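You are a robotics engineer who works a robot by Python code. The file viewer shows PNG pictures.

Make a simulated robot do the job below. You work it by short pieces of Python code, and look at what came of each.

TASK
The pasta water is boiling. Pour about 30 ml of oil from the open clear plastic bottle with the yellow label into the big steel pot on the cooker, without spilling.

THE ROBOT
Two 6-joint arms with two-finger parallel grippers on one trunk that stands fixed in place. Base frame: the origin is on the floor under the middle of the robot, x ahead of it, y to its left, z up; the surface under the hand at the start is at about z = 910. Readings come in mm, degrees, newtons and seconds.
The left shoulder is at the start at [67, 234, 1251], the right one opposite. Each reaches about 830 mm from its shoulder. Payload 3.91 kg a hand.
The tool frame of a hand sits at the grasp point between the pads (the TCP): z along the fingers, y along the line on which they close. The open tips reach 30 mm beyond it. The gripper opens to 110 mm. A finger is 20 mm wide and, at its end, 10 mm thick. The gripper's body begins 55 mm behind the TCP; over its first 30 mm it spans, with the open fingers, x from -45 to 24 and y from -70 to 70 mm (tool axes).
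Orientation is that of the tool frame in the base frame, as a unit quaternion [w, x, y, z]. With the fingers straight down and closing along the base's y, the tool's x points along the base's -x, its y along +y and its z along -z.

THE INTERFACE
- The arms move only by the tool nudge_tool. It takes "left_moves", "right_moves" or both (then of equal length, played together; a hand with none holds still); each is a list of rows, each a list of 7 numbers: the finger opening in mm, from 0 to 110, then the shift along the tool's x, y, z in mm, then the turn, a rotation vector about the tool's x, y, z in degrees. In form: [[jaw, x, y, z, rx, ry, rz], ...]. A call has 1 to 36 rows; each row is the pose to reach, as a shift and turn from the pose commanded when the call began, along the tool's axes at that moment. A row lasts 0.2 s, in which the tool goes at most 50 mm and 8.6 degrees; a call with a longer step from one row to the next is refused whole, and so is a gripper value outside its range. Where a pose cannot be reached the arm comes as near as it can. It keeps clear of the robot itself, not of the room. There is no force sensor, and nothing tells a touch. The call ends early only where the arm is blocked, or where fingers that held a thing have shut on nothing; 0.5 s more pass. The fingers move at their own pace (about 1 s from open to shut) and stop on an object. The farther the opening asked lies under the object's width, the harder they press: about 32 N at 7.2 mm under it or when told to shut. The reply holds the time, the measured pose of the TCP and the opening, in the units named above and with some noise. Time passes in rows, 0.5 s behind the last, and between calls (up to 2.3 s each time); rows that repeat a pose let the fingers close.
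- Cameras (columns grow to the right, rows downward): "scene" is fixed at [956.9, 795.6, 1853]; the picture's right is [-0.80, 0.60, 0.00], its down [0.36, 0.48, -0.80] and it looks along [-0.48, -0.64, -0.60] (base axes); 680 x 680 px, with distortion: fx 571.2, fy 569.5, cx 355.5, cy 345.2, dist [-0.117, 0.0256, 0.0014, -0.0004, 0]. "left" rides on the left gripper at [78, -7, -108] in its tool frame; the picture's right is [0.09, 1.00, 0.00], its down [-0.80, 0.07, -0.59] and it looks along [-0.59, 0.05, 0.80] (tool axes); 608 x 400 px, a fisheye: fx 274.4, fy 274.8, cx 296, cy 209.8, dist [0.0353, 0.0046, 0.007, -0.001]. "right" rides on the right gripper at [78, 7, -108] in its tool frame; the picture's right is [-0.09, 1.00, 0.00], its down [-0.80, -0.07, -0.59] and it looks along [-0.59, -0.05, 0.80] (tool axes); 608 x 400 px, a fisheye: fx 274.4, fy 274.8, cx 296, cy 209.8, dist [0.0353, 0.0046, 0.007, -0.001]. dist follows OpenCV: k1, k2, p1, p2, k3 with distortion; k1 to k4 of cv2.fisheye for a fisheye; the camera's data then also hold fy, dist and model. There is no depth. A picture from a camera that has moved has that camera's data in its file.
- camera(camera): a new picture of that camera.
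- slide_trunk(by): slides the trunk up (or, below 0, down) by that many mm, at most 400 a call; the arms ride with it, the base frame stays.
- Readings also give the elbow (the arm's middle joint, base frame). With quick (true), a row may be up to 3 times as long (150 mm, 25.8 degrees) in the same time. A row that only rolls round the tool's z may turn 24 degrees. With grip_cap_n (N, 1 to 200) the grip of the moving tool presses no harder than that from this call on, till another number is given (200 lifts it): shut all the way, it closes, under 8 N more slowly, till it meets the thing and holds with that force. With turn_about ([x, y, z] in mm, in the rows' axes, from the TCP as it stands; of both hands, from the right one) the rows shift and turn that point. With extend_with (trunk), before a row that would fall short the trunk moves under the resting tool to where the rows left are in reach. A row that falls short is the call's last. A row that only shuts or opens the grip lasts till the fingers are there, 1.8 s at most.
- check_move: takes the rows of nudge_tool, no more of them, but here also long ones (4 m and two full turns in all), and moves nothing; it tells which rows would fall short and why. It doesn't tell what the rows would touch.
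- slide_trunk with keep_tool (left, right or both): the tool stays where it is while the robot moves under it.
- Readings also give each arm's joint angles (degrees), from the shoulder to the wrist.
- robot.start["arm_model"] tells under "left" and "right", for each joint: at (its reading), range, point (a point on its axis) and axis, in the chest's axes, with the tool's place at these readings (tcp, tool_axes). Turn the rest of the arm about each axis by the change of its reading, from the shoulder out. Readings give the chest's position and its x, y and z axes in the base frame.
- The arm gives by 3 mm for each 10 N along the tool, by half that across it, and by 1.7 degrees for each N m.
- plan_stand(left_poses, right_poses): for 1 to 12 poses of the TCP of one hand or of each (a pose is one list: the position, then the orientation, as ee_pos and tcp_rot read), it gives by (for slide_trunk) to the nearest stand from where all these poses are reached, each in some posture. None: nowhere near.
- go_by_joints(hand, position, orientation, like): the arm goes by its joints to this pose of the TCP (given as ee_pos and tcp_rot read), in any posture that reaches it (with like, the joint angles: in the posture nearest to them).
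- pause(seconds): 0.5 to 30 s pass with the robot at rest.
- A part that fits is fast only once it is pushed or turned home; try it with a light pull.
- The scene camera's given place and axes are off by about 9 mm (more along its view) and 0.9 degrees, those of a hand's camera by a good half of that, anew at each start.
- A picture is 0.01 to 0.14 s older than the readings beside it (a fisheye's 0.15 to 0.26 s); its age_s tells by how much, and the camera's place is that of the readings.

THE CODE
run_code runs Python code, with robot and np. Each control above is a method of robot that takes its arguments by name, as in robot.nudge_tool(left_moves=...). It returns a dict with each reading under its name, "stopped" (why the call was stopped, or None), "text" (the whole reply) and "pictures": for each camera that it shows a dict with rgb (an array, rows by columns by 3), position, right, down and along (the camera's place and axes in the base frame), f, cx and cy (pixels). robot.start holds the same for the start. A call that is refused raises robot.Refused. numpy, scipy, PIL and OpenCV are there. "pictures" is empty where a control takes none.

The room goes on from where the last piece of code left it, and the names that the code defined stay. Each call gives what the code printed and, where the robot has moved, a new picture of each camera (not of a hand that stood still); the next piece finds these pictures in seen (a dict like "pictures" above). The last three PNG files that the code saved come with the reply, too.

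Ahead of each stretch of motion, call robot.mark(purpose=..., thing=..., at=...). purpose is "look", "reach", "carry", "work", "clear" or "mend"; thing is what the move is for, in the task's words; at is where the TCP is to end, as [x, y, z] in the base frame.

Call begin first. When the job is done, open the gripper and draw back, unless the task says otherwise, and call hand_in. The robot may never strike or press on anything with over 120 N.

Request:
begin()

```text
The code runs in /workdir/runs/start0.
time: 0.0
left_ee_pos: [470.4, 641.7, 1314.6]
left_tcp_rot: [-0.001, 0.0, 1.0, -0.001]
left_opening: 110.2
left_joint angles: [-47.1, 145.0, 0.0, 33.7, -19.9, 96.8, 141.2]
left_elbow: [246.5, 454.3, 1453.0]
right_ee_pos: [245.8, -356.0, 1315.7]
right_tcp_rot: [0.0, 0.0, 1.0, 0.0]
right_opening: 109.9
right_joint angles: [47.8, 115.8, 0.0, 128.2, -38.8, 109.4, -131.1]
right_elbow: [54.6, -552.3, 1395.8]
trunk travel left (down, up): [-740.0, 200.0]
chest position: [4.0, 0.3, 1246.6]
chest axes: [[1.0, 0.0002, -0.0027], [-0.0002, 1.0, -0.0003], [0.0027, 0.0003, 1.0]]
at 0 s; pictures: scene, right, left
```

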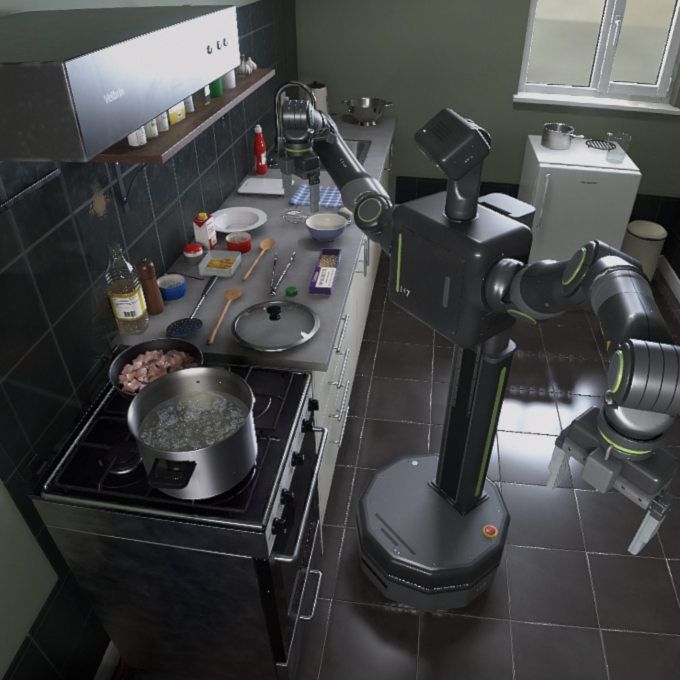

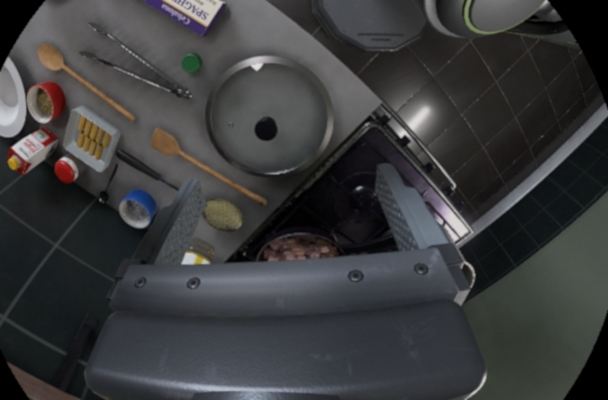

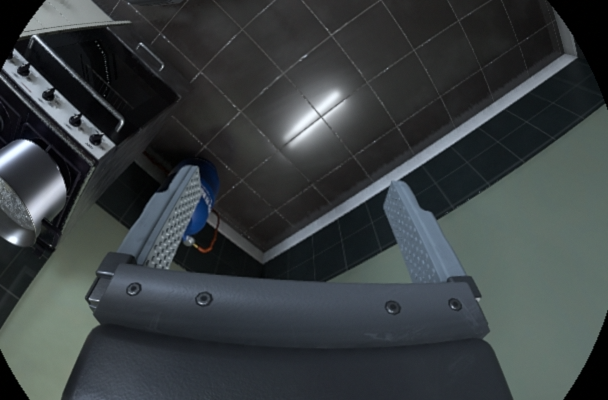

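```python
import cv2, pprint
from PIL import Image
S=robot.start
print(S.keys())
for k,v in S['pictures'].items():
    print(k,{a:b for a,b in v.items() if a!='rgb'})
pprint.pprint(S['arm_model'])
def crop(rgb,box,s,name):
    x0,y0,x1,y1=box
    im=Image.fromarray(rgb).crop(box).resize((int((x1-x0)*s),int((y1-y0)*s)),Image.BICUBIC)
    im.save(name)
sc=S['pictures']['scene']['rgb']
crop(sc,(80,220,220,360),7,'a.png')
crop(sc,(20,180,360,540),3,'b.png')
crop(S['pictures']['right']['rgb'],(0,0,480,300),2.5,'c.png')
```

```text
dict_keys(['stopped', 'text', 'time', 'left_ee_pos', 'left_tcp_rot', 'left_opening', 'left_joint angles', 'left_elbow', 'right_ee_pos', 'right_tcp_rot', 'right_opening', 'right_joint angles', 'right_elbow', 'trunk travel left (down, up)', 'chest position', 'chest axes', 'pictures', 'arm_model'])
scene {'position': array([ 956.9,  795.6, 1853. ]), 'right': array([-0.7965,  0.6046,  0.    ]), 'down': array([ 0.3646,  0.4804, -0.7977]), 'along': array([-0.4823, -0.6354, -0.6031]), 'f': 571.2, 'cx': 355.5, 'cy': 345.2, 'fy': 569.5, 'dist': array([-0.117 ,  0.0256,  0.0014, -0.0004,  0.    ]), 'model': 'radial', 'age_s': 0.085}
right {'position': array([ 167.3, -348.9, 1424.9]), 'right': array([ 8.680e-02,  9.962e-01, -3.000e-04]), 'down': array([ 0.8011, -0.0697,  0.5944]), 'along': array([ 0.5922, -0.0519, -0.8042]), 'f': 274.4, 'cx': 296.0, 'cy': 209.8, 'fy': 274.8, 'dist': array([ 0.0353,  0.0046,  0.007 , -0.001 ]), 'model': 'fisheye', 'age_s': 0.208}
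left {'position': array([ 392.6,  634. , 1422.4]), 'right': array([-0.0871,  0.9962,  0.0019]), 'down': array([0.8012, 0.0689, 0.5944]), 'along': array([ 0.5919,  0.0532, -0.8041]), 'f': 274.4, 'cx': 296.0, 'cy': 209.8, 'fy': 274.8, 'dist': array([ 0.0353,  0.0046,  0.007 , -0.001 ]), 'model': 'fisheye', 'age_s': 0.188}
{'left': {'at': [-47.14, 144.97, 0.0, 33.67, -19.9, 96.78, 141.2],
          'axis': [[0.0007, -0.9688, -0.2477],
                   [0.6821, 0.1816, -0.7084],
                   [0.0, 0.0, 0.0],
                   [-0.5553, 0.759, -0.3401],
                   [-0.7742, -0.6211, -0.122],
                   [-0.6255, 0.7802, -0.0023],
                   [-0.0046, -0.0007, 1.0]],
          'point': [[76.7, 164.6, 0.4],
                    [64.0, 233.2, 5.8],
                    [113.9, 298.9, 70.7],
                    [244.2, 455.7, 208.1],
                    [309.9, 517.2, 238.1],
                    [462.6, 639.7, 262.2],
                    [462.9, 639.7, 207.2]],
          'range': [[-66.0, 170.0],
                    [-23.0, 147.0],
                    [0.0, 0.0],
                    [2.0, 144.0],
                    [-164.0, 164.0],
                    [-115.0, 115.0],
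                    [-172.0, 172.0]],
          'slides': [False, False, False, False, False, False, False],
          'tcp': [463.5, 639.8, 72.2],
          'tool_axes': [[-1.0, 0.0013, -0.0046],
                        [0.0013, 1.0, 0.0007],
                        [0.0046, 0.0007, -1.0]]},
 'right': {'at': [47.76, 115.76, 0.0, 128.23, -38.8, 109.39, -131.1],
           'axis': [[-0.0007, -0.969, 0.2471],
                    [-0.6703, -0.1829, -0.7192],
                    [0.0, 0.0, 0.0],
                    [-0.7272, 0.3549, 0.5876],
                    [0.618, 0.711, 0.3354],
                    [-0.7539, 0.657, -0.0035],
                    [0.005, 0.0005, -1.0]],
           'point': [[76.7, -165.4, 0.3],
                     [89.5, -234.0, 5.8],
                     [74.0, -330.3, 44.8],
                     [51.2, -551.3, 150.0],
                     [114.5, -497.4, 195.9],
                     [236.4, -357.2, 262.1],
                     [236.7, -357.2, 207.1]],
           'range': [[-66.0, 170.0],
                     [-23.0, 147.0],
                     [0.0, 0.0],
                     [2.0, 144.0],
                     [-164.0, 164.0],
                     [-115.0, 115.0],
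                     [-172.0, 172.0]],
           'slides': [False, False, False, False, False, False, False],
           'tcp': [237.3, -357.1, 72.1],
           'tool_axes': [[-1.0, -0.0005, -0.005],
                         [-0.0005, 1.0, 0.0005],
                         [0.005, 0.0005, -1.0]]}}
at 0 s; pictures: a.png, b.png, c.png
```

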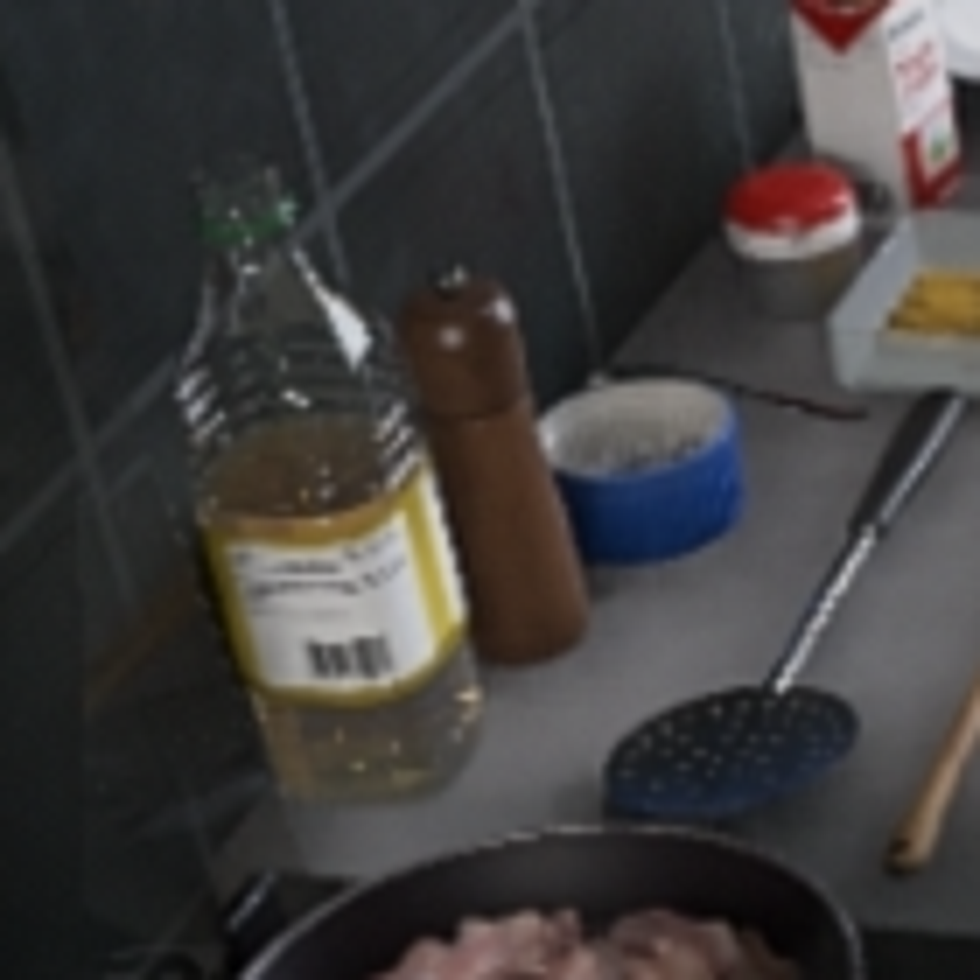

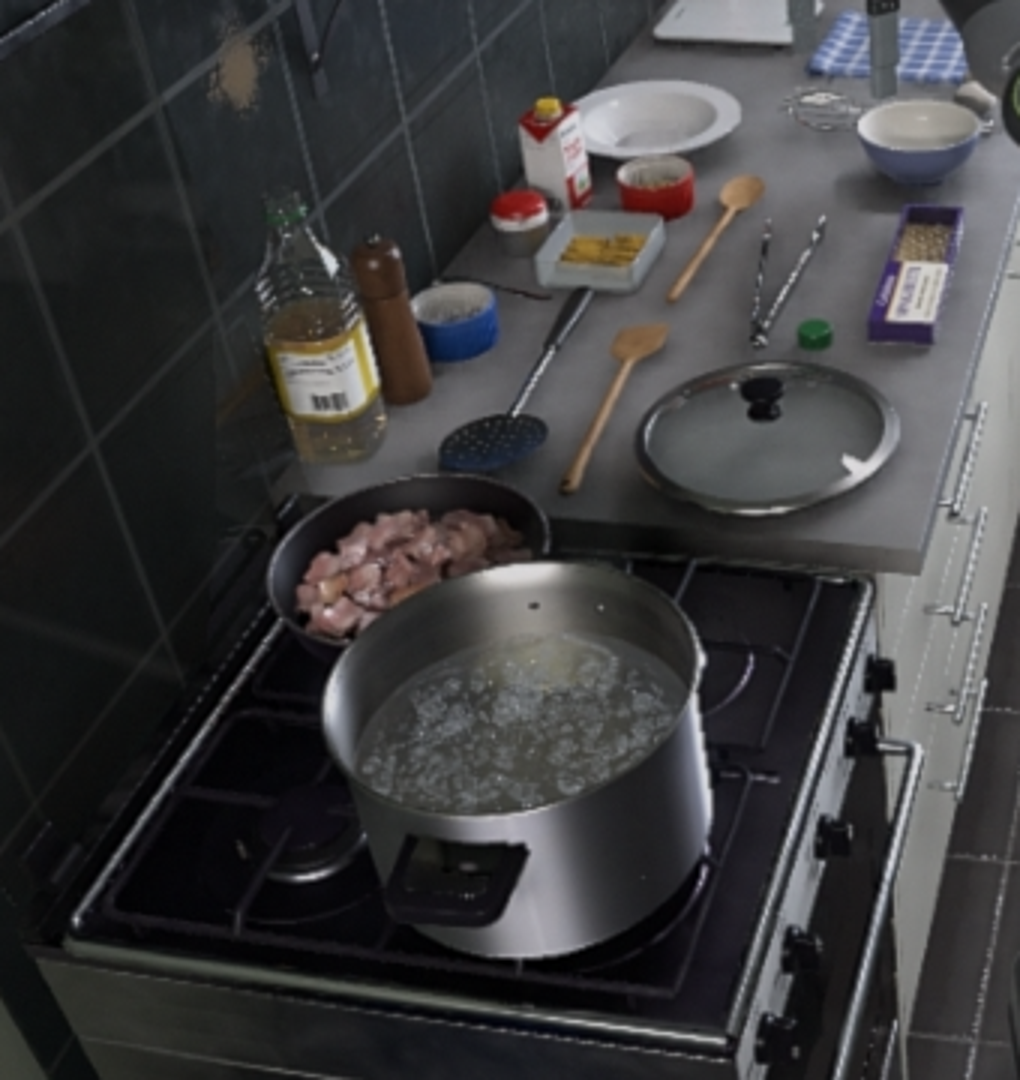

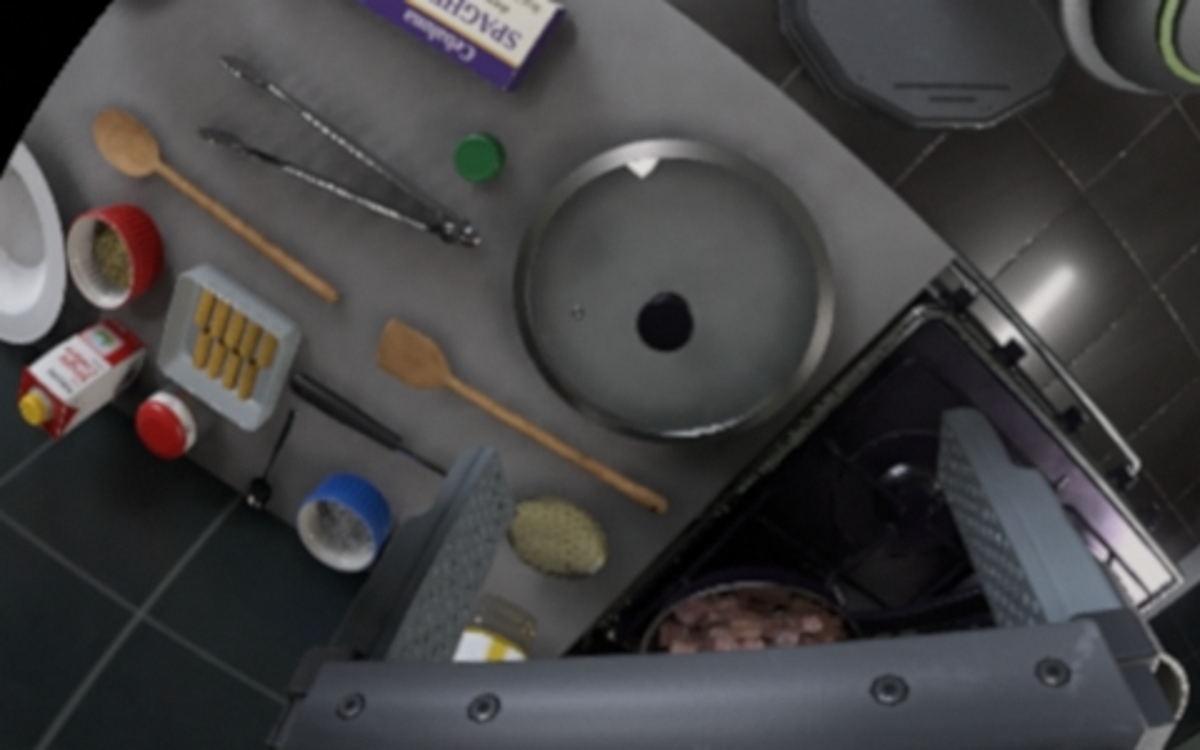

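```python
from scipy.spatial.transform import Rotation as R, Slerp
from scipy.optimize import least_squares
def Kof(c): return np.array([[c['f'],0,c['cx']],[0,c['fy'],c['cy']],[0,0,1.]])
def Rof(c): return np.stack([c['right'],c['down'],c['along']],1)
def ray(c,uv):
    p=np.array(uv,float).reshape(-1,1,2)
    if c['model']=='fisheye':
        x=(p[:,0,0]-c['cx'])/c['f']; y=(p[:,0,1]-c['cy'])/c['fy']
        rd=np.hypot(x,y); th=rd.copy(); k=c['dist']
        for i in range(20):
            f=th*(1+k[0]*th**2+k[1]*th**4+k[2]*th**6+k[3]*th**8)-rd
            th-=f/(1+3*k[0]*th**2+5*k[1]*th**4+7*k[2]*th**6+9*k[3]*th**8)
        s=np.sin(th)/np.maximum(rd,1e-9)
        d=np.stack([x*s,y*s,np.cos(th)],1)
    else:
        u=cv2.undistortPointsIter(p,Kof(c),np.array(c['dist']),None,None,(3,100,1e-9))[:,0]
        d=np.c_[u,np.ones(len(u))]
    d=d@Rof(c).T
    d/=np.linalg.norm(d,axis=1)[:,None]
    return d[0] if np.ndim(uv)==1 else d
def proj(c,P):
    one=np.ndim(P)==1
    q=(np.atleast_2d(P)-c['position'])@Rof(c); k=c['dist']
    if c['model']=='fisheye':
        r=np.hypot(q[:,0],q[:,1]); th=np.arctan2(r,q[:,2])
        rd=th*(1+k[0]*th**2+k[1]*th**4+k[2]*th**6+k[3]*th**8)
        x=q[:,0]/np.maximum(r,1e-9)*rd; y=q[:,1]/np.maximum(r,1e-9)*rd
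    else:
        a=q[:,0]/q[:,2]; b=q[:,1]/q[:,2]; r2=a*a+b*b
        g=1+k[0]*r2+k[1]*r2**2+k[4]*r2**3
        x=a*g+2*k[2]*a*b+k[3]*(r2+2*a*a); y=b*g+k[2]*(r2+2*b*b)+2*k[3]*a*b
    o=np.stack([x*c['f']+c['cx'],y*c['fy']+c['cy']],1)
    return o[0] if one else o
def onz(c,uv,z):
    d=ray(c,uv); 
    if d.ndim==1: return c['position']+d*(z-c['position'][2])/d[2]
    return c['position']+d*((z-c['position'][2])/d[:,2])[:,None]
def tri(obs):
    A=np.zeros((3,3));b=np.zeros(3)
    for c,uv in obs:
        d=ray(c,uv);M=np.eye(3)-np.outer(d,d);A+=M;b+=M@c['position']
    P=np.linalg.solve(A,b)
    return P,[float(np.linalg.norm(np.cross(P-c['position'],ray(c,uv)))) for c,uv in obs]
np.set_printoptions(precision=1,suppress=True)
cs=S['pictures']['scene'];cr=S['pictures']['right'];cl=S['pictures']['left']
fb=lambda u,v:(20+(u+.5)/3-.5,180+(v+.5)/3-.5)
fa=lambda u,v:(80+(u+.5)/7-.5,220+(v+.5)/7-.5)
fc=lambda u,v:((u+.5)/2.5-.5,(v+.5)/2.5-.5)
pairs={'cap':(fb(815,328),fc(478,157)),'knob':(fb(762,388),fc(665,322)),'spat_end':(fb(568,488),fc(664,508)),'spoon_end':(fb(673,297),fc(336,298)),'corner':(fb(922,552),fc(954,256)),'redlid':(fb(519,203),fc(161,430)),'milkcap':(fb(547,103),fc(33,409)),'blue':(fb(453,303),fc(337,535)),'tongs':(fb(759,341),fc(475,238))}
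for k,(a,b) in pairs.items(): print(k,tri([(cs,a),(cr,b)]),onz(cs,a,910),onz(cr,b,910))
print('bottle base',onz(cs,fa(380,760),910), 'mill',onz(cs,fa(528,625),910))
print('wall',onz(cs,fa(600,375),910),onz(cs,fa(220,850),910),onz(cr,fc(240,497),910),onz(cr,fc(120,410),910))
print('front',onz(cs,fb(922,552),910),onz(cs,fb(1015,205),910),onz(cr,fc(670,0),910))
ims=[robot.camera(camera='scene')['pictures']['scene'] for i in range(8)]
avg=np.mean([i['rgb'] for i in ims],0)
g=(255*(avg/255)**0.7).astype(np.uint8)
crop(g,(80,220,220,360),7,'a.png')
crop(g,(90,320,290,520),5,'b.png')
crop(g,(0,0,340,340),3,'c.png')
```

```text
cap (array([ 193.3, -542.3,  919.3]), [0.003420996058466342, 0.003420996058357697]) [ 185.7 -555.7  910. ] [ 193.8 -545.9  910. ]
knob (array([ 326.3, -416.9,  963.1]), [0.7279314546357735, 0.727931454635719]) [ 289.  -490.1  910. ] [ 343.9 -424.2  910. ]
spat_end (array([ 519.6, -450.7,  912.4]), [0.5469902634241944, 0.5469902634243071]) [ 518.6 -454.6  910. ] [ 520.7 -450.8  910. ]
spoon_end (array([ 278.3, -697.1,  915.7]), [0.467039145605399, 0.4670391456055294]) [ 274.1 -705.5  910. ] [ 279.9 -701.5  910. ]
corner (array([ 305.6, -191.9,  899. ]), [2.550710825526683, 2.550710825526611]) [ 311.1 -178.9  910. ] [ 304.8 -196.6  910. ]
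redlid (array([ 349.5, -922.2,  960.2]), [0.8633070712409879, 0.8633070712413174]) [  315.2 -1020.7   910. ] [ 368.6 -982.7  910. ]
milkcap (array([ 272.3, -986.1, 1038.5]), [1.7302984577511453, 1.7302984577512053]) [  163.4 -1271.8   910. ] [  306.2 -1193.6   910. ]
blue (array([ 493.6, -770.2,  952.1]), [0.338871909675212, 0.3388719096753506]) [ 472.  -844.1  910. ] [ 522.3 -807.3  910. ]
tongs (array([ 252.8, -557.9,  918.6]), [0.9702487957044797, 0.9702487957045018]) [ 245.9 -569.2  910. ] [ 255.  -562.2  910. ]
bottle base [ 665.2 -653.1  910. ] mill [ 576.7 -713.1  910. ]
wall [ 467.1 -903.1  910. ] [ 740.6 -631.8  910. ] [ 462.4 -914.4  910. ] [  335.6 -1033.    910. ]
front [ 311.1 -178.9  910. ] [-151.7 -650.2  910. ] [ 104.8 -391.4  910. ]
at 0 s; pictures: a.png, b.png, c.png
```

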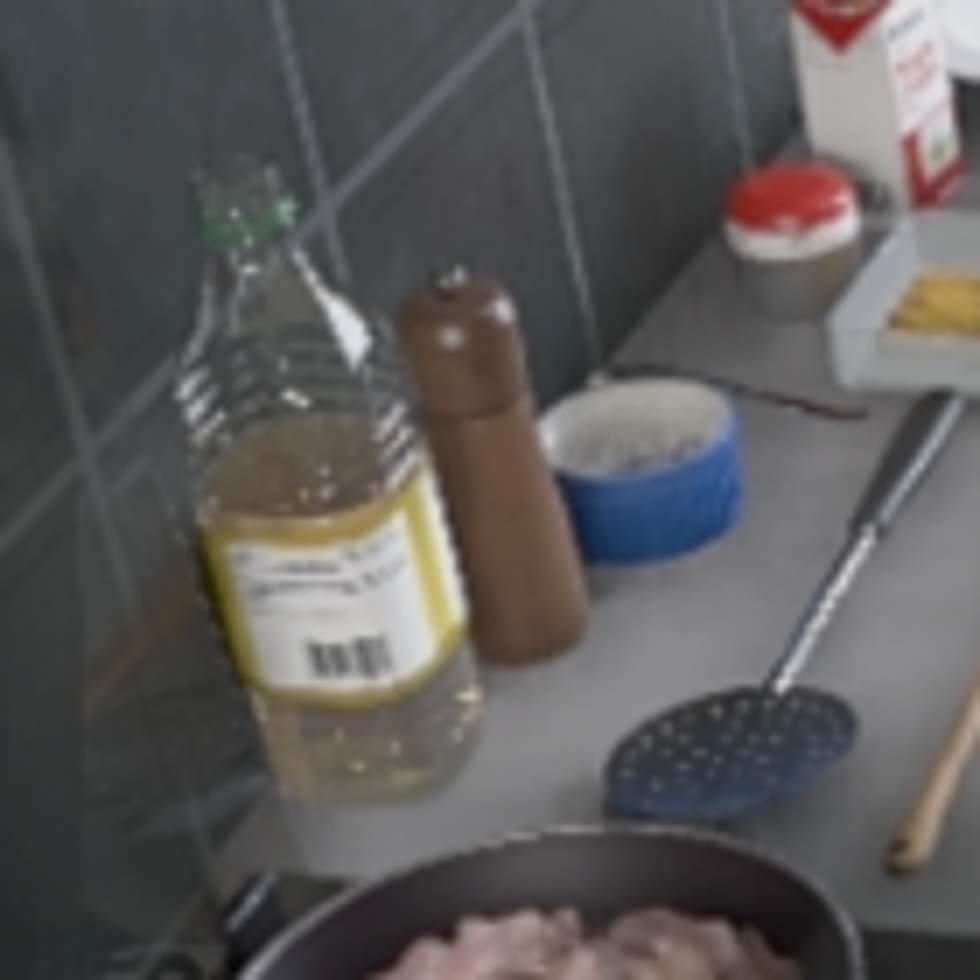

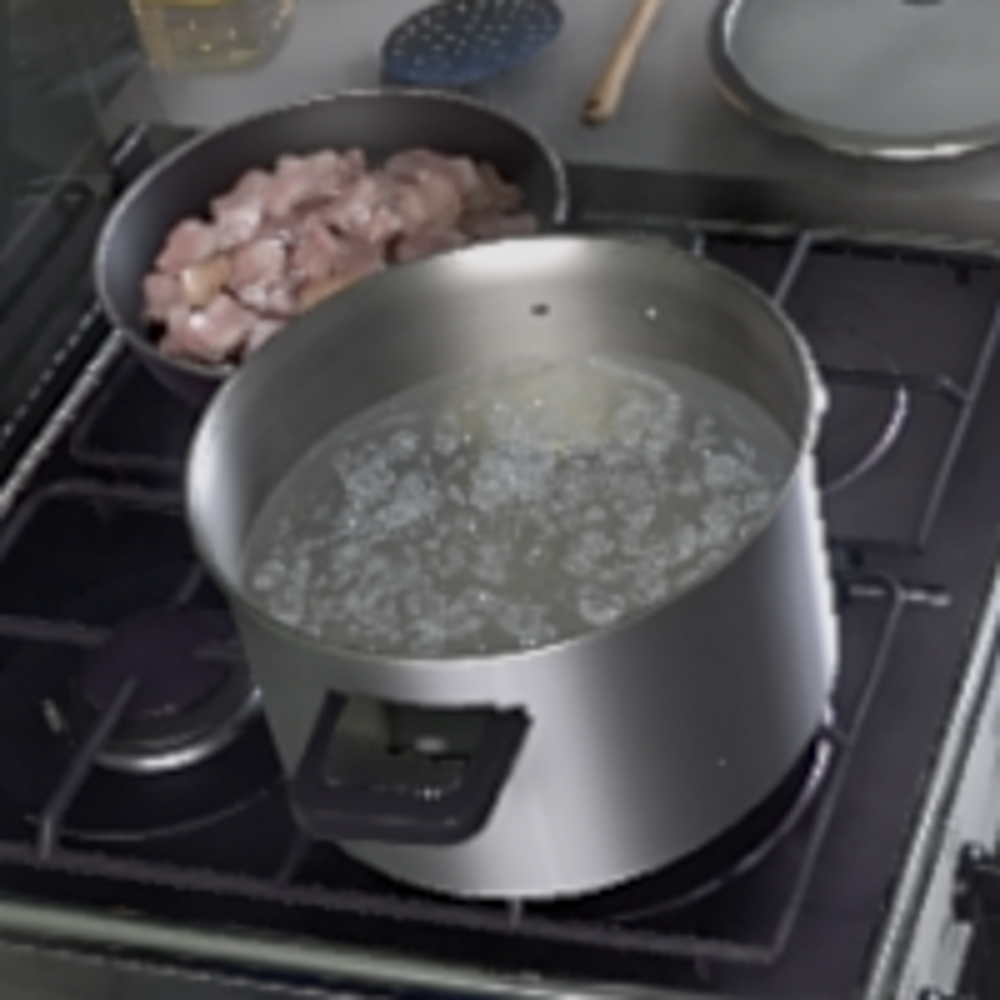

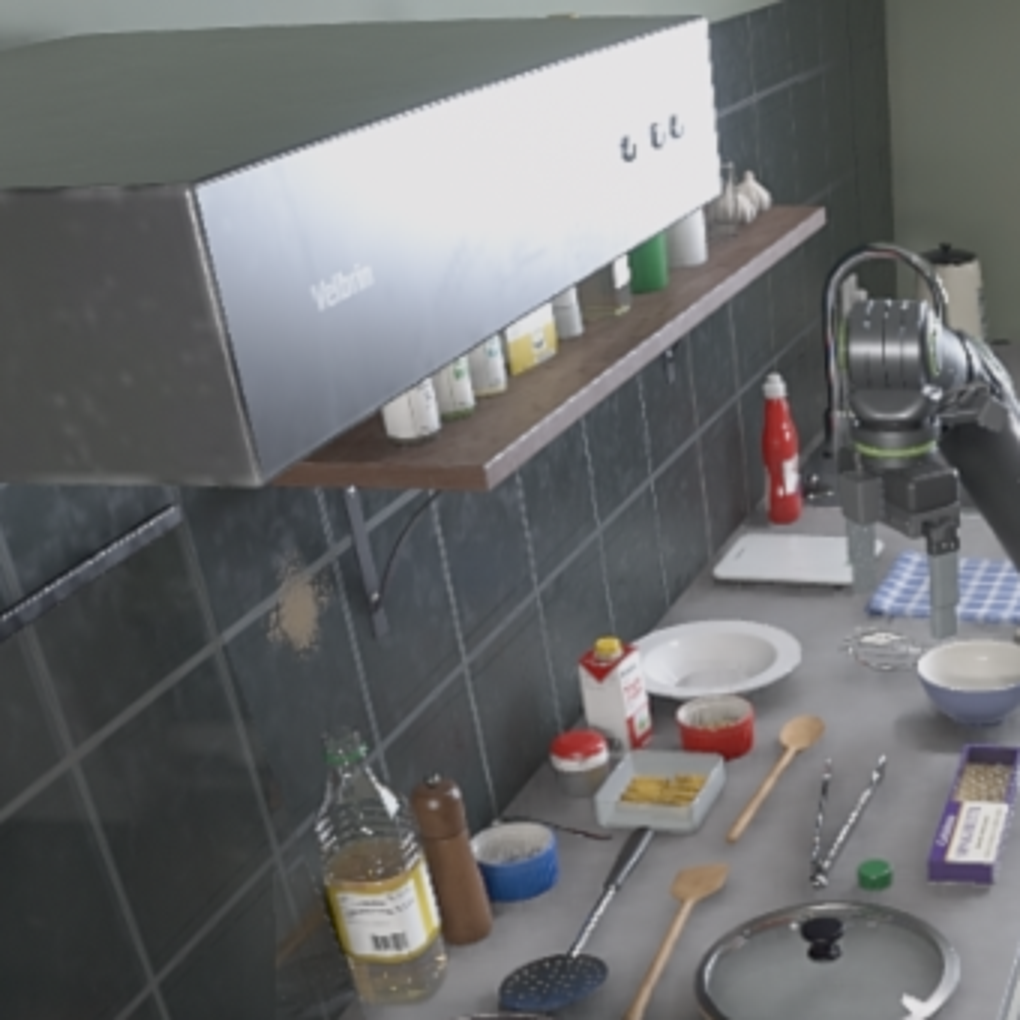

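```python
def avgpic(name,n=6):
    ims=[robot.camera(camera=name)['pictures'][name] for i in range(n)]
    c=dict(ims[-1]); c['rgb']=np.mean([i['rgb'] for i in ims],0)
    for k in ['position','right','down','along']: c[k]=np.mean([i[k] for i in ims],0)
    return c
def gam(a,g=0.7): return (255*np.clip(np.asarray(a)/255,0,1)**g).astype(np.uint8)
cs0=dict(cs);cs0['rgb']=avg
cl0=avgpic('left');cr0=avgpic('right')
crop(gam(cl0['rgb']),(0,110,140,270),6,'a.png')
crop(gam(cr0['rgb']),(150,190,370,280),6,'b.png')
fp=lambda u,v:(90+(u+.5)/5-.5,320+(v+.5)/5-.5)
rim=np.array([fp(*p) for p in [(188,490),(205,420),(260,348),(340,290),(440,252),(560,234),(660,243),(750,285),(805,350),(823,410),(800,475),(740,552),(660,610),(560,650),(450,665),(340,655),(250,612),(200,550)]])
def circ(P):
    f=lambda p:np.hypot(P[:,0]-p[0],P[:,1]-p[1])-p[2]
    r=least_squares(f,[*P[:,:2].mean(0),100]);return r.x,np.std(r.fun)
for z in [1000,1030,1060,1090,1120]: print(z,circ(onz(cs,rim,z)))
pan=np.array([fp(*p) for p in [(97,270),(130,195),(230,125),(370,92),(480,108),(550,160),(566,210),(130,340),(220,375)]])
for z in [940,960,980,1000]: print('pan',z,circ(onz(cs,pan,z)))
U=np.array([1,1,0])/2**.5;N=np.array([1,-1,0])/2**.5;Z=np.array([0,0,1.])
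def un(P): return np.array([P@U,P@N,P[2]])
def onpl(c,uv,nrm,dd):
    d=ray(c,uv);return c['position']+d*(dd-c['position']@nrm)/(d@nrm)
for nm,p in {'base front':(365,803),'base L':(283,790),'base R':(483,715),'base R2':(440,785),'mill front':(530,665)}.items(): print(nm,un(onz(cs,fa(*p),908)))
```

```text
1000 (array([ 696. , -145.6,  137.4]), np.float64(0.8250923239801076))
1030 (array([ 705.1, -112.5,  132.6]), np.float64(0.7960738366185761))
1060 (array([714.3, -79.4, 127.7]), np.float64(0.7670553492569907))
1090 (array([723.5, -46.3, 122.9]), np.float64(0.7380368618954327))
1120 (array([732.7, -13.2, 118.1]), np.float64(0.7090183745338825))
pan 940 (array([ 686.2, -409.7,  117.8]), np.float64(1.4869904189424354))
pan 960 (array([ 692.1, -383.3,  115.3]), np.float64(1.4544166967311747))
pan 980 (array([ 698.1, -356.9,  112.7]), np.float64(1.4218429745199508))
pan 1000 (array([ 704. , -330.5,  110.1]), np.float64(1.3892692523087145))
base front [ 35.7 926.5 908. ]
base L [ 31.6 965.5 908. ]
base R [-31.  904.1 908. ]
base R2 [ 19.5 900.5 908. ]
mill front [-69.6 899.7 908. ]
at 0 s; pictures: a.png, b.png
```

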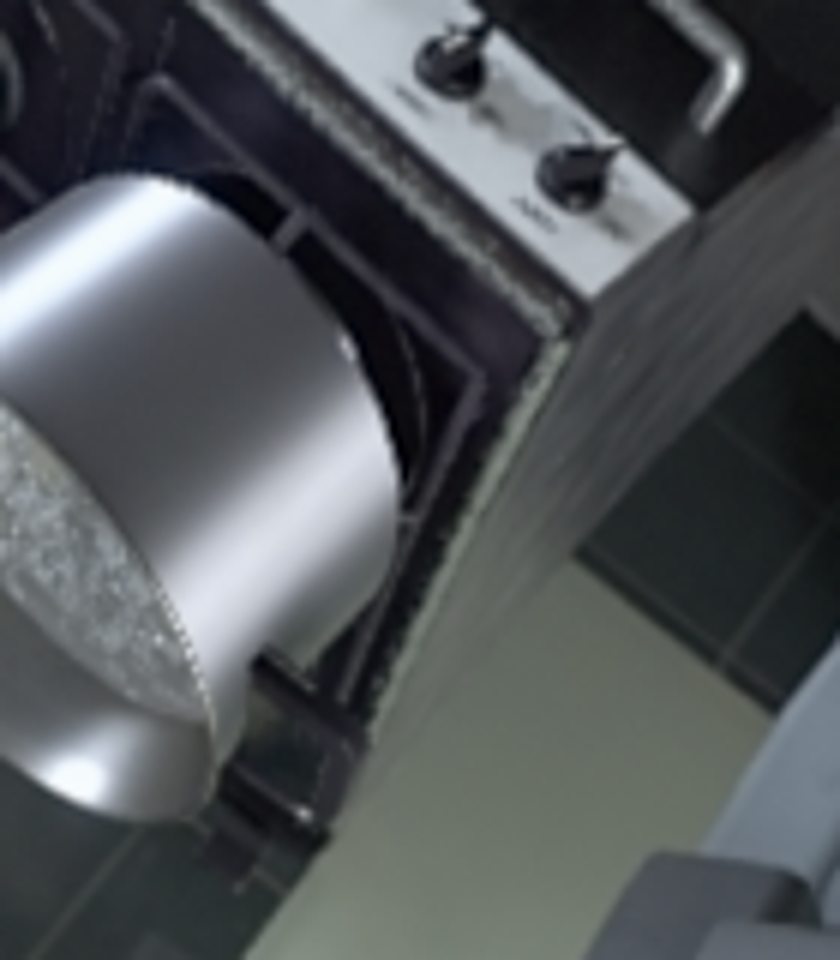

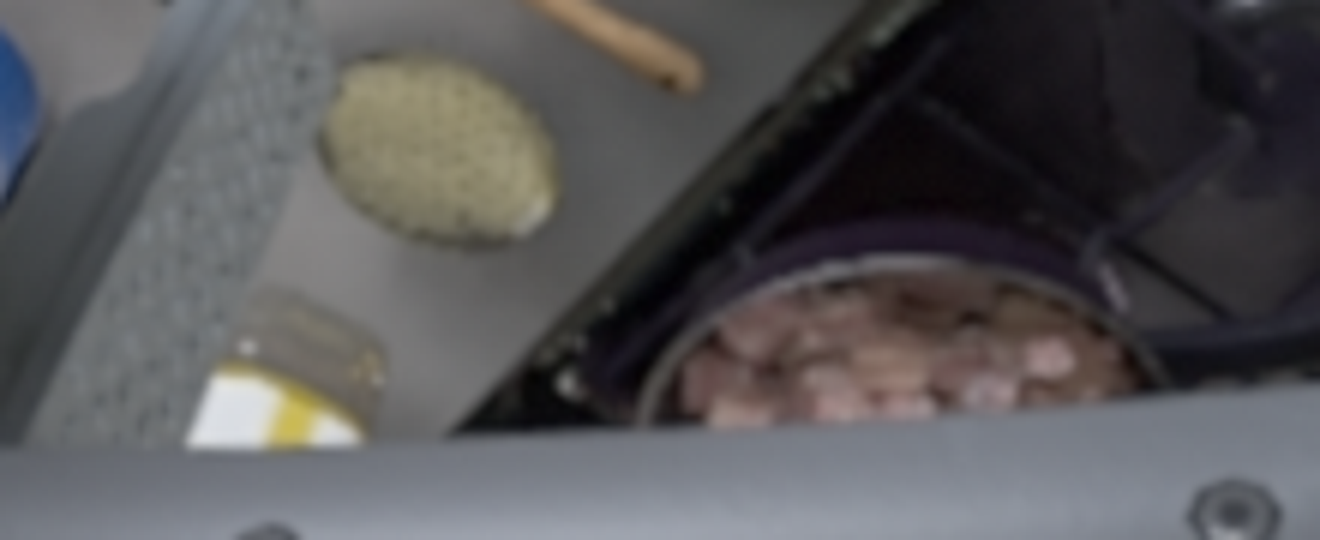

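```python
fl=lambda u,v:((u+.5)/6-.5,110+(v+.5)/6-.5)
rimL=np.array([fl(*p) for p in [(5,398),(70,465),(130,545),(180,630),(210,710),(214,780),(190,815),(130,822),(60,800),(5,757)]])
def f(p):
    A=np.r_[onz(cs,rim,p[3]),onz(cl0,rimL,p[3])]
    return np.hypot(A[:,0]-p[0],A[:,1]-p[1])-p[2]
r=least_squares(f,[710,-90,130,1050]);print(r.x,r.fun); POT=np.array([r.x[0],r.x[1],r.x[3]]);print(un(POT))
fr=lambda u,v:(150+(u+.5)/6-.5,190+(v+.5)/6-.5)
panR=np.array([fr(*p) for p in [(645,410),(690,335),(780,283),(900,261),(1020,275),(1110,325),(1160,380)]])
def f(p):
    A=np.r_[onz(cs,pan,p[3]),onz(cr0,panR,p[3])]
    return np.hypot(A[:,0]-p[0],A[:,1]-p[1])-p[2]
r=least_squares(f,[690,-390,115,960]);print('pan',r.x,r.fun);PAN=np.array([r.x[0],r.x[1],r.x[3]]);print(un(PAN))
for p in [(265,285),(320,303),(380,345)]: print(un(onz(cr0,fr(*p),908)))
print('counter end',un(onz(cr0,fr(445,432),908)),un(onz(cr0,fr(835,3),908)))
for nm,p in {'mouth':(238,178),'ring':(248,218),'oil':(312,470),'milltop':(452,272)}.items():
    print(nm,un(onpl(cs,fa(*p),U,-2 if nm!='milltop' else -97)))
# shelf and hood
fs=lambda u,v:((u+.5)/3-.5,(v+.5)/3-.5)
print('bracket top',un(onpl(cs,fs(352,490),N,975)),'bot',un(onpl(cs,fs(380,635),N,975)))
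for z in [1400,1450,1500]: print('shelf',un(onz(cs,fs(490,488),z)),un(onz(cs,fs(824,225),z)))
for z in [1500,1550,1600,1650]: print('hood',un(onz(cs,fs(262,484),z)),un(onz(cs,fs(720,195),z)))
AM=S['arm_model']
def fk(side,q,chest=None,full=False):
    m=AM[side];Rm=np.eye(3);t=np.zeros(3);pts=[]
    for i in range(7):
        p=np.array(m['point'][i]);a=np.array(m['axis'][i])
        pts.append(Rm@p+t)
        if np.linalg.norm(a)<.5: continue
        Ri=R.from_rotvec(a/np.linalg.norm(a)*np.radians(q[i]-m['at'][i])).as_matrix()
        t=t+Rm@(p-Ri@p);Rm=Rm@Ri
    cp=np.array(S['chest position']) if chest is None else chest; CA=np.array(S['chest axes']).T
    P=cp+CA@(Rm@np.array(m['tcp'])+t);O=CA@Rm@np.array(m['tool_axes']).T
    if full: return P,O,np.array([cp+CA@p for p in pts])
    return P,O
print(fk('right',S['right_joint angles'],full=True))
```

```text
[ 716.1  -72.5  126.3 1066.8] [-0.3  0.3  0.4  0.9 -0.5 -0.5  0.2 -1.3 -1.   2.1  0.1  0.1  1.2  1.7
  0.9  1.2  0.3 -0.2  0.9 -0.1 -1.2 -1.1 -1.4 -1.3 -1.7 -1.6  3.6 -1.7]
[ 455.1  557.6 1066.8]
pan [ 691.8 -383.2  115.3  959.7] [ 0.5  1.5  1.4 -0.  -2.3 -1.3  2.6 -0.2 -1.5 -2.6 -0.   0.7  1.1  1.7
 -1.  -0.7]
[218.2 760.1 959.7]
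[-32.9 901.3 908. ]
[ -8.1 893.7 908. ]
[ 25.7 898.  908. ]
counter end [ 77.7 928.1 908. ] [ 69.7 626.4 908. ]
mouth [  -2.   932.1 1174.4]
ring [  -2.   932.4 1157.3]
oil [  -2.   933.9 1044.4]
milltop [ -97.   908.3 1083.8]
bracket top [-182.4  975.  1334.9] bot [-172.6  975.  1193.7]
shelf [ -14.6  751.2 1400. ] [-1031.9   740.8  1400. ]
shelf [ 123.8  680.9 1450. ] [-781.3  671.6 1450. ]
shelf [ 262.2  610.6 1500. ] [-530.6  602.4 1500. ]
hood [ 262.2  768.8 1500. ] [-685.   759.8 1500. ]
hood [ 400.6  676.1 1550. ] [-412.4  668.3 1550. ]
hood [ 538.9  583.3 1600. ] [-139.9  576.8 1600. ]
hood [ 677.3  490.6 1650. ] [ 132.7  485.4 1650. ]
(array([ 241.5, -356.8, 1318.5]), array([[-1., -0.,  0.],
       [-0.,  1., -0.],
       [-0., -0., -1.]]), array([[  80.7, -165.1, 1246.7],
       [  93.6, -233.7, 1252.2],
       [  78.1, -329.9, 1291.3],
       [  55.5, -550.9, 1396.8],
       [ 118.9, -497. , 1442.5],
       [ 241. , -356.8, 1508.5],
       [ 241.2, -356.8, 1453.5]]))
at 0 s; pictures: none, as the robot has not moved
```

```python
IDX=[0,1,3,4,5,6]
def ik(side,P,O,q0,chest=None,lim=True):
    rg=np.array(AM[side]['range'])[IDX]
    def f(x):
        q=np.zeros(7);q[IDX]=x;p,o=fk(side,q,chest)
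        return np.r_[p-P,300*R.from_matrix(o@O.T).as_rotvec()]
    x0=np.clip(np.array(q0,float)[IDX],rg[:,0]+.01,rg[:,1]-.01) if lim else np.array(q0,float)[IDX]
    r=least_squares(f,x0,bounds=(rg[:,0],rg[:,1]) if lim else (-np.inf,np.inf))
    q=np.zeros(7);q[IDX]=r.x;return q,np.linalg.norm(r.fun)
def ori(az,pitch=0,roll=0):
    # tool z along azimuth az, pitched down; tool x up at roll 0; roll about tool z
    a=np.radians(az);p=np.radians(pitch)
    z=np.array([np.cos(a)*np.cos(p),np.sin(a)*np.cos(p),-np.sin(p)]);x=np.array([np.cos(a)*np.sin(p),np.sin(a)*np.sin(p),np.cos(p)])
    return np.stack([x,np.cross(z,x),z],1)@R.from_euler('z',roll,degrees=True).as_matrix()
W=lambda u,n,z:U*u+N*n+Z*z
rng=np.random.default_rng(0)
def allik(P,O,side='right'):
    out=[];rg=np.array(AM[side]['range'])
    for i in range(25):
        q,e=ik(side,P,O,rng.uniform(rg[:,0],rg[:,1]))
        if e<1 and not any(np.abs(q-o).max()<2 for o in out): out.append(q)
    return out
for nm,P,O in [('grasp up',W(-2,932,1010),ori(-45)),('grasp down',W(-2,932,1010),ori(-45,0,180)),('pre',W(-2,740,1090),ori(-45)),('lift',W(0,880,1130),ori(-45)),('pour45',W(290,558,1115),ori(-45,0,-80)),('pour20',np.array([660,-227,1115.]),ori(-20,0,-80)),('pour0',np.array([716,-237,1115.]),ori(0,0,-80))]:
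    print(nm,O[:,0])
    for q in allik(P,O): print('   ',q,'elbow',fk('right',q,full=True)[2][3])
```

```text
grasp up [0. 0. 1.]
    [ 25.6  40.2   0.   59.9 129.1  32.3  87.6] elbow [ 242.7 -450.5 1019.3]
    [ 25.6  40.2   0.   59.9 -50.8 -32.4 -92.5] elbow [ 242.7 -450.5 1019.3]
grasp down [-0. -0. -1.]
    [ 25.6  40.2   0.   60.  -50.8 -32.4  87.5] elbow [ 242.6 -450.6 1019.3]
    [ 25.6  40.2   0.   59.9 129.2  32.3 -92.4] elbow [ 242.6 -450.6 1019.3]
pre [0. 0. 1.]
    [  4.5  41.9   0.  115.9 147.   66.8  64.7] elbow [ 126.3 -468.2  988.6]
    [   4.5   41.9    0.   116.   -33.   -66.8 -115.3] elbow [ 126.3 -468.2  988.7]
lift [0. 0. 1.]
    [  21.3   49.2    0.    88.4  -24.2  -52.  -115.1] elbow [ 209.9 -493.1 1045. ]
    [ 21.3  49.2   0.   88.4 155.8  52.   64.9] elbow [ 209.9 -493.  1045. ]
pour45 [0.7 0.7 0.2]
pour20 [0.3 0.9 0.2]
    [ 26.   -6.4   0.  105.6 -41.6 -46.6 126.3] elbow [ 249.5 -184.9  941.1]
    [ 26.   -6.5   0.  105.6 138.3  46.6 -53.7] elbow [ 249.5 -184.9  941.1]
pour0 [0.  1.  0.2]
    [ 30.4   9.1   0.   96.9  -4.4 -37.3 113.3] elbow [ 283.2 -275.4  959.6]
at 0 s; pictures: none, as the robot has not moved
```

```python
C0=np.array(S['chest position'])
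def pourpose(az,th,lipz=1130,L=165,off=0):
    O=ori(az,0,-th); d=np.array([-np.sin(np.radians(az)),np.cos(np.radians(az)),0])
    M=np.array([POT[0],POT[1],lipz])+off*d
    return M-L*O[:,0],O
for dz in [50,100,150]:
    ch=C0+[0,0,dz];print('dz',dz)
    q=np.array([25,40,0,60,129,32,87.])
    L=[('pre',W(-2,740,1090),ori(-45)),('pre2',W(-2,830,1010),ori(-45)),('grasp',W(-2,932,1010),ori(-45)),('up',W(-2,925,1050),ori(-45)),('lift',W(10,860,1100),ori(-45)),('mid',W(130,720,1120),ori(-40))]
    for az in [-35,-25,-15]:
        P,O=pourpose(az,80,1145)
        L+=[('p%d up'%az,P,ori(az)),('p%d'%az,P,O)]
    for nm,P,O in L:
        q,e=ik('right',P,O,q,ch,lim=False);el=fk('right',q,ch,True)[2][3]
        print('  ',nm,q,round(e,1),'elbow un',un(el))
```

```text
dz 50
   pre [  1.8  36.1   0.  110.5 139.3  59.7  68.9] 0.0 elbow un [-233.3  390.7 1014.7]
   pre2 [ 10.1  34.1   0.   80.7 126.1  42.4  86.8] 0.0 elbow un [-189.3  417.7 1015.6]
   grasp [ 26.8  36.8   0.   49.9 111.9  29.1 104.1] 0.0 elbow un [-128.   485.  1060.7]
   up [ 24.4  39.4   0.   60.6 127.5  32.8  89.1] 0.0 elbow un [-148.9  484.5 1063.3]
   lift [ 16.6  40.9   0.   85.5 142.6  47.5  72.7] 0.0 elbow un [-187.4  462.3 1051. ]
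   mid [ 16.2  17.2   0.  107.2 134.1  57.2  50.9] 0.0 elbow un [-92.8 379.2 982. ]
   p-35 up [ 20.  -19.8   0.  100.2 102.8  45.2  47. ] 0.0 elbow un [ 67.  222.5 992.1]
   p-35 [ 20.  -19.8   0.  100.2 102.8  45.2 -33. ] 0.0 elbow un [ 66.9 222.5 992.1]
   p-25 up [ 20.9 -11.7   0.  101.3 122.6  41.   37.6] 0.0 elbow un [ 43.2 264.9 982.1]
   p-25 [ 20.9 -11.7   0.  101.3 122.6  41.  -42.4] 0.0 elbow un [ 43.2 264.9 982.1]
   p-15 up [ 22.7  -3.4   0.   99.7 142.1  37.1  29.6] 0.0 elbow un [ 20.4 311.  981. ]
   p-15 [ 22.7  -3.4   0.   99.7 142.1  37.1 -50.4] 0.0 elbow un [ 20.4 311.1 981. ]
dz 100
   pre [  0.1  31.1   0.  103.8 130.9  53.2  75.2] 0.0 elbow un [-222.7  365.7 1047.1]
   pre2 [ 10.9  30.5   0.   71.3 113.4  38.6  98.9] 0.0 elbow un [-171.9  408.4 1055. ]
   grasp [ 30.6  33.7   0.   34.8  87.4  28.5 128.4] 0.0 elbow un [ -98.8  487.6 1112.2]
   up [ 25.8  36.1   0.   50.4 110.2  29.7 105.7] 0.0 elbow un [-129.3  479.5 1105.1]
   lift [ 15.6  36.9   0.   79.  133.   42.6  80.7] 0.0 elbow un [-176.2  447.3 1084.2]
   mid [ 13.   14.7   0.  101.3 126.8  50.9  59. ] 0.0 elbow un [ -97.1  356.  1021.6]
   p-35 up [ 16.7 -18.9   0.   94.2  95.2  42.2  59.1] 0.0 elbow un [  51.1  216.4 1033.9]
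   p-35 [ 16.7 -18.9   0.   94.2  95.2  42.2 -20.9] 0.0 elbow un [  51.1  216.4 1033.9]
   p-25 up [ 17.6 -11.5   0.   95.3 113.7  35.5  49.3] 0.0 elbow un [  28.6  254.3 1024.6]
   p-25 [ 17.5 -11.5   0.   95.4 113.8  35.5 -30.7] 0.0 elbow un [  28.5  254.3 1024.6]
   p-15 up [ 19.5  -4.    0.   93.7 133.6  29.7  39.2] 0.0 elbow un [   8.4  297.2 1023.3]
   p-15 [ 19.4  -3.9   0.   93.8 133.7  29.7 -40.9] 0.0 elbow un [   8.3  297.2 1023.3]
dz 150
   pre [ -0.6  27.    0.   95.8 121.2  47.7  83.8] 0.0 elbow un [-210.   347.  1084.5]
   pre2 [ 13.1  27.4   0.   59.5  97.8  36.7 114.7] 0.0 elbow un [-149.5  405.9 1099.3]
   grasp [ 40.5  31.1   0.    7.   56.1  35.2 160.6] 9.1 elbow un [ -47.3  506.7 1191.3]
   up [ 29.7  33.    0.   34.9  86.   29.3 129.9] 0.0 elbow un [ -99.3  482.8 1157.1]
   lift [ 15.7  33.3   0.   70.7 121.2  38.4  91.7] 0.0 elbow un [-161.4  436.2 1121.9]
   mid [ 11.   12.6   0.   94.1 117.9  45.6  69.3] 0.0 elbow un [ -98.1  338.9 1065.3]
   p-35 up [ 14.8 -17.5   0.   86.9  86.5  41.   72.6] 0.0 elbow un [  38.6  216.7 1078. ]
   p-35 [ 14.8 -17.5   0.   86.9  86.5  41.   -7.4] 0.0 elbow un [  38.6  216.6 1078. ]
   p-25 up [ 15.5 -10.9   0.   88.  101.6  31.8  64.7] 0.0 elbow un [  17.5  250.1 1070. ]
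   p-25 [ 15.5 -10.9   0.   88.  101.6  31.8 -15.3] 0.0 elbow un [  17.5  250.2 1069.9]
   p-15 up [ 17.5  -4.1   0.   86.4 119.4  23.6  55. ] 0.0 elbow un [  -0.1  289.5 1069. ]
   p-15 [ 17.5  -4.1   0.   86.4 119.4  23.6 -25.1] 0.0 elbow un [  -0.1  289.5 1069. ]
at 0 s; pictures: none, as the robot has not moved
```

```python
def q2m(q): return R.from_quat([q[1],q[2],q[3],q[0]]).as_matrix()
def m2q(O): q=R.from_matrix(O).as_quat();return [q[3],q[0],q[1],q[2]]
def rows_of(poses,jaws,P0,O0):
    if np.isscalar(jaws): jaws=[jaws]*len(poses)
    return [[float(j),*map(float,O0.T@(P-P0)),*map(float,R.from_matrix(O0.T@O).as_rotvec(degrees=True))] for (P,O),j in zip(poses,jaws)]
def trap(n,a=0.2):
    t=(np.arange(n)+.5)/n; v=np.minimum(1,np.minimum(t,1-t)/a); return np.cumsum(v)/v.sum()
def steps(poses,P0,O0):
    L=[(P0,O0)]+list(poses)
    return max(np.linalg.norm(a[0]-b[0]) for a,b in zip(L,L[1:])),max(np.degrees(R.from_matrix(a[1].T@b[1]).magnitude()) for a,b in zip(L,L[1:]))
def sim(poses,q,ch,every=3):
    for i,(P,O) in enumerate(poses):
        q,e=ik('right',P,O,q,ch,lim=False);pts=fk('right',q,ch,True)[2]
        if i%every==every-1 or i==len(poses)-1: print(i,q,round(e,1),'tcp',un(P),'wr',un(pts[5]),'el',un(pts[3]))
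    return q
Ps=np.array(S['right_ee_pos'])+[0,0,80];Os=q2m(S['right_tcp_rot'])
print(np.abs(ori(-45,90,-225)-Os).max())
Pl=W(-2,740,1100)
path1=[(Ps+(Pl-Ps)*np.array([s,s,s**1.5]),ori(-45,90*(1-s),-225*(1-s))) for s in trap(36,.17)]
print(steps(path1,Ps,Os))
sim(path1,S['right_joint angles'],C0+[0,0,80])
```

```text
1.1102230246251565e-16
(np.float64(17.66748861401655), np.float64(8.108744164194745))
2 [  43.5  119.7    0.   128.2  -41.7  105.2 -130.1] 0.0 tcp [ -76.1  433.3 1394.6] wr [ -76.   426.  1584.4] el [-351.8  413.2 1493.3]
5 [  41.4  120.     0.   129.4  -49.5  102.4 -115.1] 0.0 tcp [ -70.5  456.5 1386.6] wr [ -70.4  427.3 1574.3] el [-350.1  413.2 1495.9]
8 [ 40.1 115.7   0.  132.6 -62.  101.8 -90.4] 0.0 tcp [ -62.8  488.1 1369.5] wr [ -62.9  429.7 1550.3] el [-344.8  433.5 1479.2]
11 [ 39.2 107.    0.  136.6 -76.7 106.  -64.1] 1.4 tcp [ -55.2  519.6 1347.3] wr [ -53.7  433.5 1517. ] el [-332.2  469.3 1441.5]
14 [ 29.5 107.    0.  140.  -92.5 100.  -40.2] 2.5 tcp [ -47.6  551.2 1321. ] wr [ -44.7  439.4 1475. ] el [-331.4  471.1 1438.6]
17 [  21.6   99.1    0.   142.6 -112.3  102.2  -17.3] 0.0 tcp [ -40.   582.8 1291.2] wr [ -40.   448.4 1425.5] el [-325.6  491.8 1392.6]
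20 [  17.    81.3    0.   142.8 -138.4  111.    -5. ] 0.0 tcp [ -32.3  614.3 1258.1] wr [ -32.4  460.5 1369.7] el [-306.2  511.2 1285.9]
23 [  10.2   65.6    0.   139.6 -165.9  107.1    3.1] 0.0 tcp [ -24.7  645.9 1222.2] wr [ -24.8  476.5 1308.2] el [-289.7  491.1 1189.4]
26 [   4.5   52.     0.   132.5 -188.1   92.6   16.6] 0.0 tcp [ -17.1  677.5 1183.6] wr [ -17.1  496.6 1241.9] el [-273.5  448.3 1113.6]
29 [   1.2   41.4    0.   121.8 -205.6   73.9   39.3] 0.0 tcp [  -9.5  709.  1142.6] wr [  -9.4  521.3 1171.7] el [-253.9  405.9 1064.7]
32 [   0.7   35.6    0.   111.7 -218.9   60.9   62.2] 0.0 tcp [  -3.9  732.3 1110.8] wr [  -3.8  542.4 1118.1] el [-236.   384.6 1042.4]
35 [   1.    34.     0.   107.9 -224.    57.    71.2] 0.0 tcp [  -2.  740. 1100.] wr [  -2.   550.  1099.9] el [-229.3  380.  1037. ]
at 0 s; pictures: none, as the robot has not moved
```

```python
ch=C0+[0,0,80]
qs=np.array(S['right_joint angles']);ql,e=ik('right',Pl,ori(-45),[1,34,0,108,136,57,71],ch);print(ql,e)
prev=None;tot=0
for s in np.linspace(0,1,13):
    q=qs+(ql-qs)*s;P,O,pts=fk('right',q,ch,True)
    dl=np.linalg.norm(np.cross(P-Ps,(Pl-Ps)/np.linalg.norm(Pl-Ps)))
    if prev is not None: tot+=np.degrees(R.from_matrix(prev.T@O).magnitude())
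    prev=O
    print(round(s,2),'tcp',un(P),'wr',un(pts[5]),'el',un(pts[3]),round(dl),round(tot))
```

```text
[  1.   34.    0.  107.9 136.   57.   71.2] 3.102097580133268e-13
0.0 tcp [ -81.5  423.1 1398.5] wr [ -81.9  422.7 1588.5] el [-350.3  428.8 1476.8] 3 0
0.08 tcp [ -60.2  386.2 1391.9] wr [ -70.5  456.4 1568.2] el [-336.5  460.3 1451. ] 37 24
0.17 tcp [ -48.   355.6 1406.9] wr [ -59.3  488.2 1542.6] el [-322.9  486.5 1419.8] 56 49
0.25 tcp [ -43.3  342.1 1438.4] wr [ -48.6  517.3 1511.7] el [-309.7  506.7 1384.1] 56 76
0.33 tcp [ -43.7  352.9 1477. ] wr [ -38.7  542.9 1476. ] el [-297.3  520.3 1344.9] 53 103
0.42 tcp [ -46.7  390.5 1511.1] wr [ -29.9  564.2 1435.8] el [-285.9  526.8 1303.1] 77 131
0.5 tcp [ -49.9  451.6 1528.8] wr [ -22.3  580.5 1391.9] el [-275.6  526.1 1259.9] 122 159
0.58 tcp [ -51.5  527.8 1520.6] wr [ -16.   591.2 1345.1] el [-266.3  518.  1216.6] 163 188
0.67 tcp [ -50.2  607.5 1481.7] wr [ -11.   595.9 1296.2] el [-258.1  502.8 1174.4] 188 217
0.75 tcp [ -45.1  677.9 1412.4] wr [  -7.3  594.2 1246.1] el [-250.6  480.8 1134.2] 185 247
0.83 tcp [ -35.6  727.7 1318.7] wr [  -4.8  585.9 1196. ] el [-243.5  452.5 1097.4] 151 277
0.92 tcp [ -21.3  749.2 1210.5] wr [  -3.1  571.1 1147. ] el [-236.6  418.6 1064.7] 87 308
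1.0 tcp [  -2.  740. 1100.] wr [  -2.   550.  1099.9] el [-229.3  380.  1037. ] 0 340
at 0 s; pictures: none, as the robot has not moved
```

```python
crop(gam(cr0['rgb'],.6),(0,330,120,400),8,'a.png')
for z in [1360,1380,1400,1420]: print('shelf lower edge',un(onz(cs,fs(490,488),z)),'top',un(onz(cs,fs(487,466),z)))
for p in [(2,373),(25,387),(45,398)]:
    print(p,[un(onpl(cr0,p,N,n)) for n in (750,800)])
hand=np.array([[x,y,z] for x,y,z in [(0,65,30),(0,-65,30),(-45,70,-55),(-45,-70,-55),(24,70,-55),(24,-70,-55),(100,0,-100)]])
for nn in [660,690]:
    Pl=W(-2,nn,1100);ql,e=ik('right',Pl,ori(-45),ql,ch);print(ql,e)
    mx=0;md=0
    for s in np.linspace(0,1,61):
        P,O=fk('right',qs+(ql-qs)*s,ch);H=P+hand@O.T
        mx=max([mx]+[h@N for h in H if h[2]>1330]);md=max(md,np.linalg.norm(np.cross(P-Ps,(Pl-Ps)/np.linalg.norm(Pl-Ps))))
    print(nn,mx,md)
```

```text
shelf lower edge [-125.3  807.5 1360. ] top [-182.2  835.4 1360. ]
shelf lower edge [ -69.9  779.3 1380. ] top [-124.5  806.1 1380. ]
shelf lower edge [ -14.6  751.2 1400. ] top [ -66.9  776.9 1400. ]
shelf lower edge [  40.8  723.1 1420. ] top [  -9.2  747.6 1420. ]
(2, 373) [array([-217.6,  750. , 1398.3]), array([-229.2,  800. , 1394.8])]
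(25, 387) [array([-187.7,  750. , 1399.4]), array([-195.4,  800. , 1396.1])]
(45, 398) [array([-162.4,  750. , 1400.3]), array([-166.8,  800. , 1397.1])]
[ -6.6  24.8   0.  121.1 130.3  59.5  64.6] 7.992874996564429e-13
660 709.6652135540163 147.02292715929957
[ -3.8  28.9   0.  116.5 132.8  59.4  67.3] 1.5980049744877265e-12
690 737.895847970285 163.0705041846027
at 0 s; pictures: a.png
```

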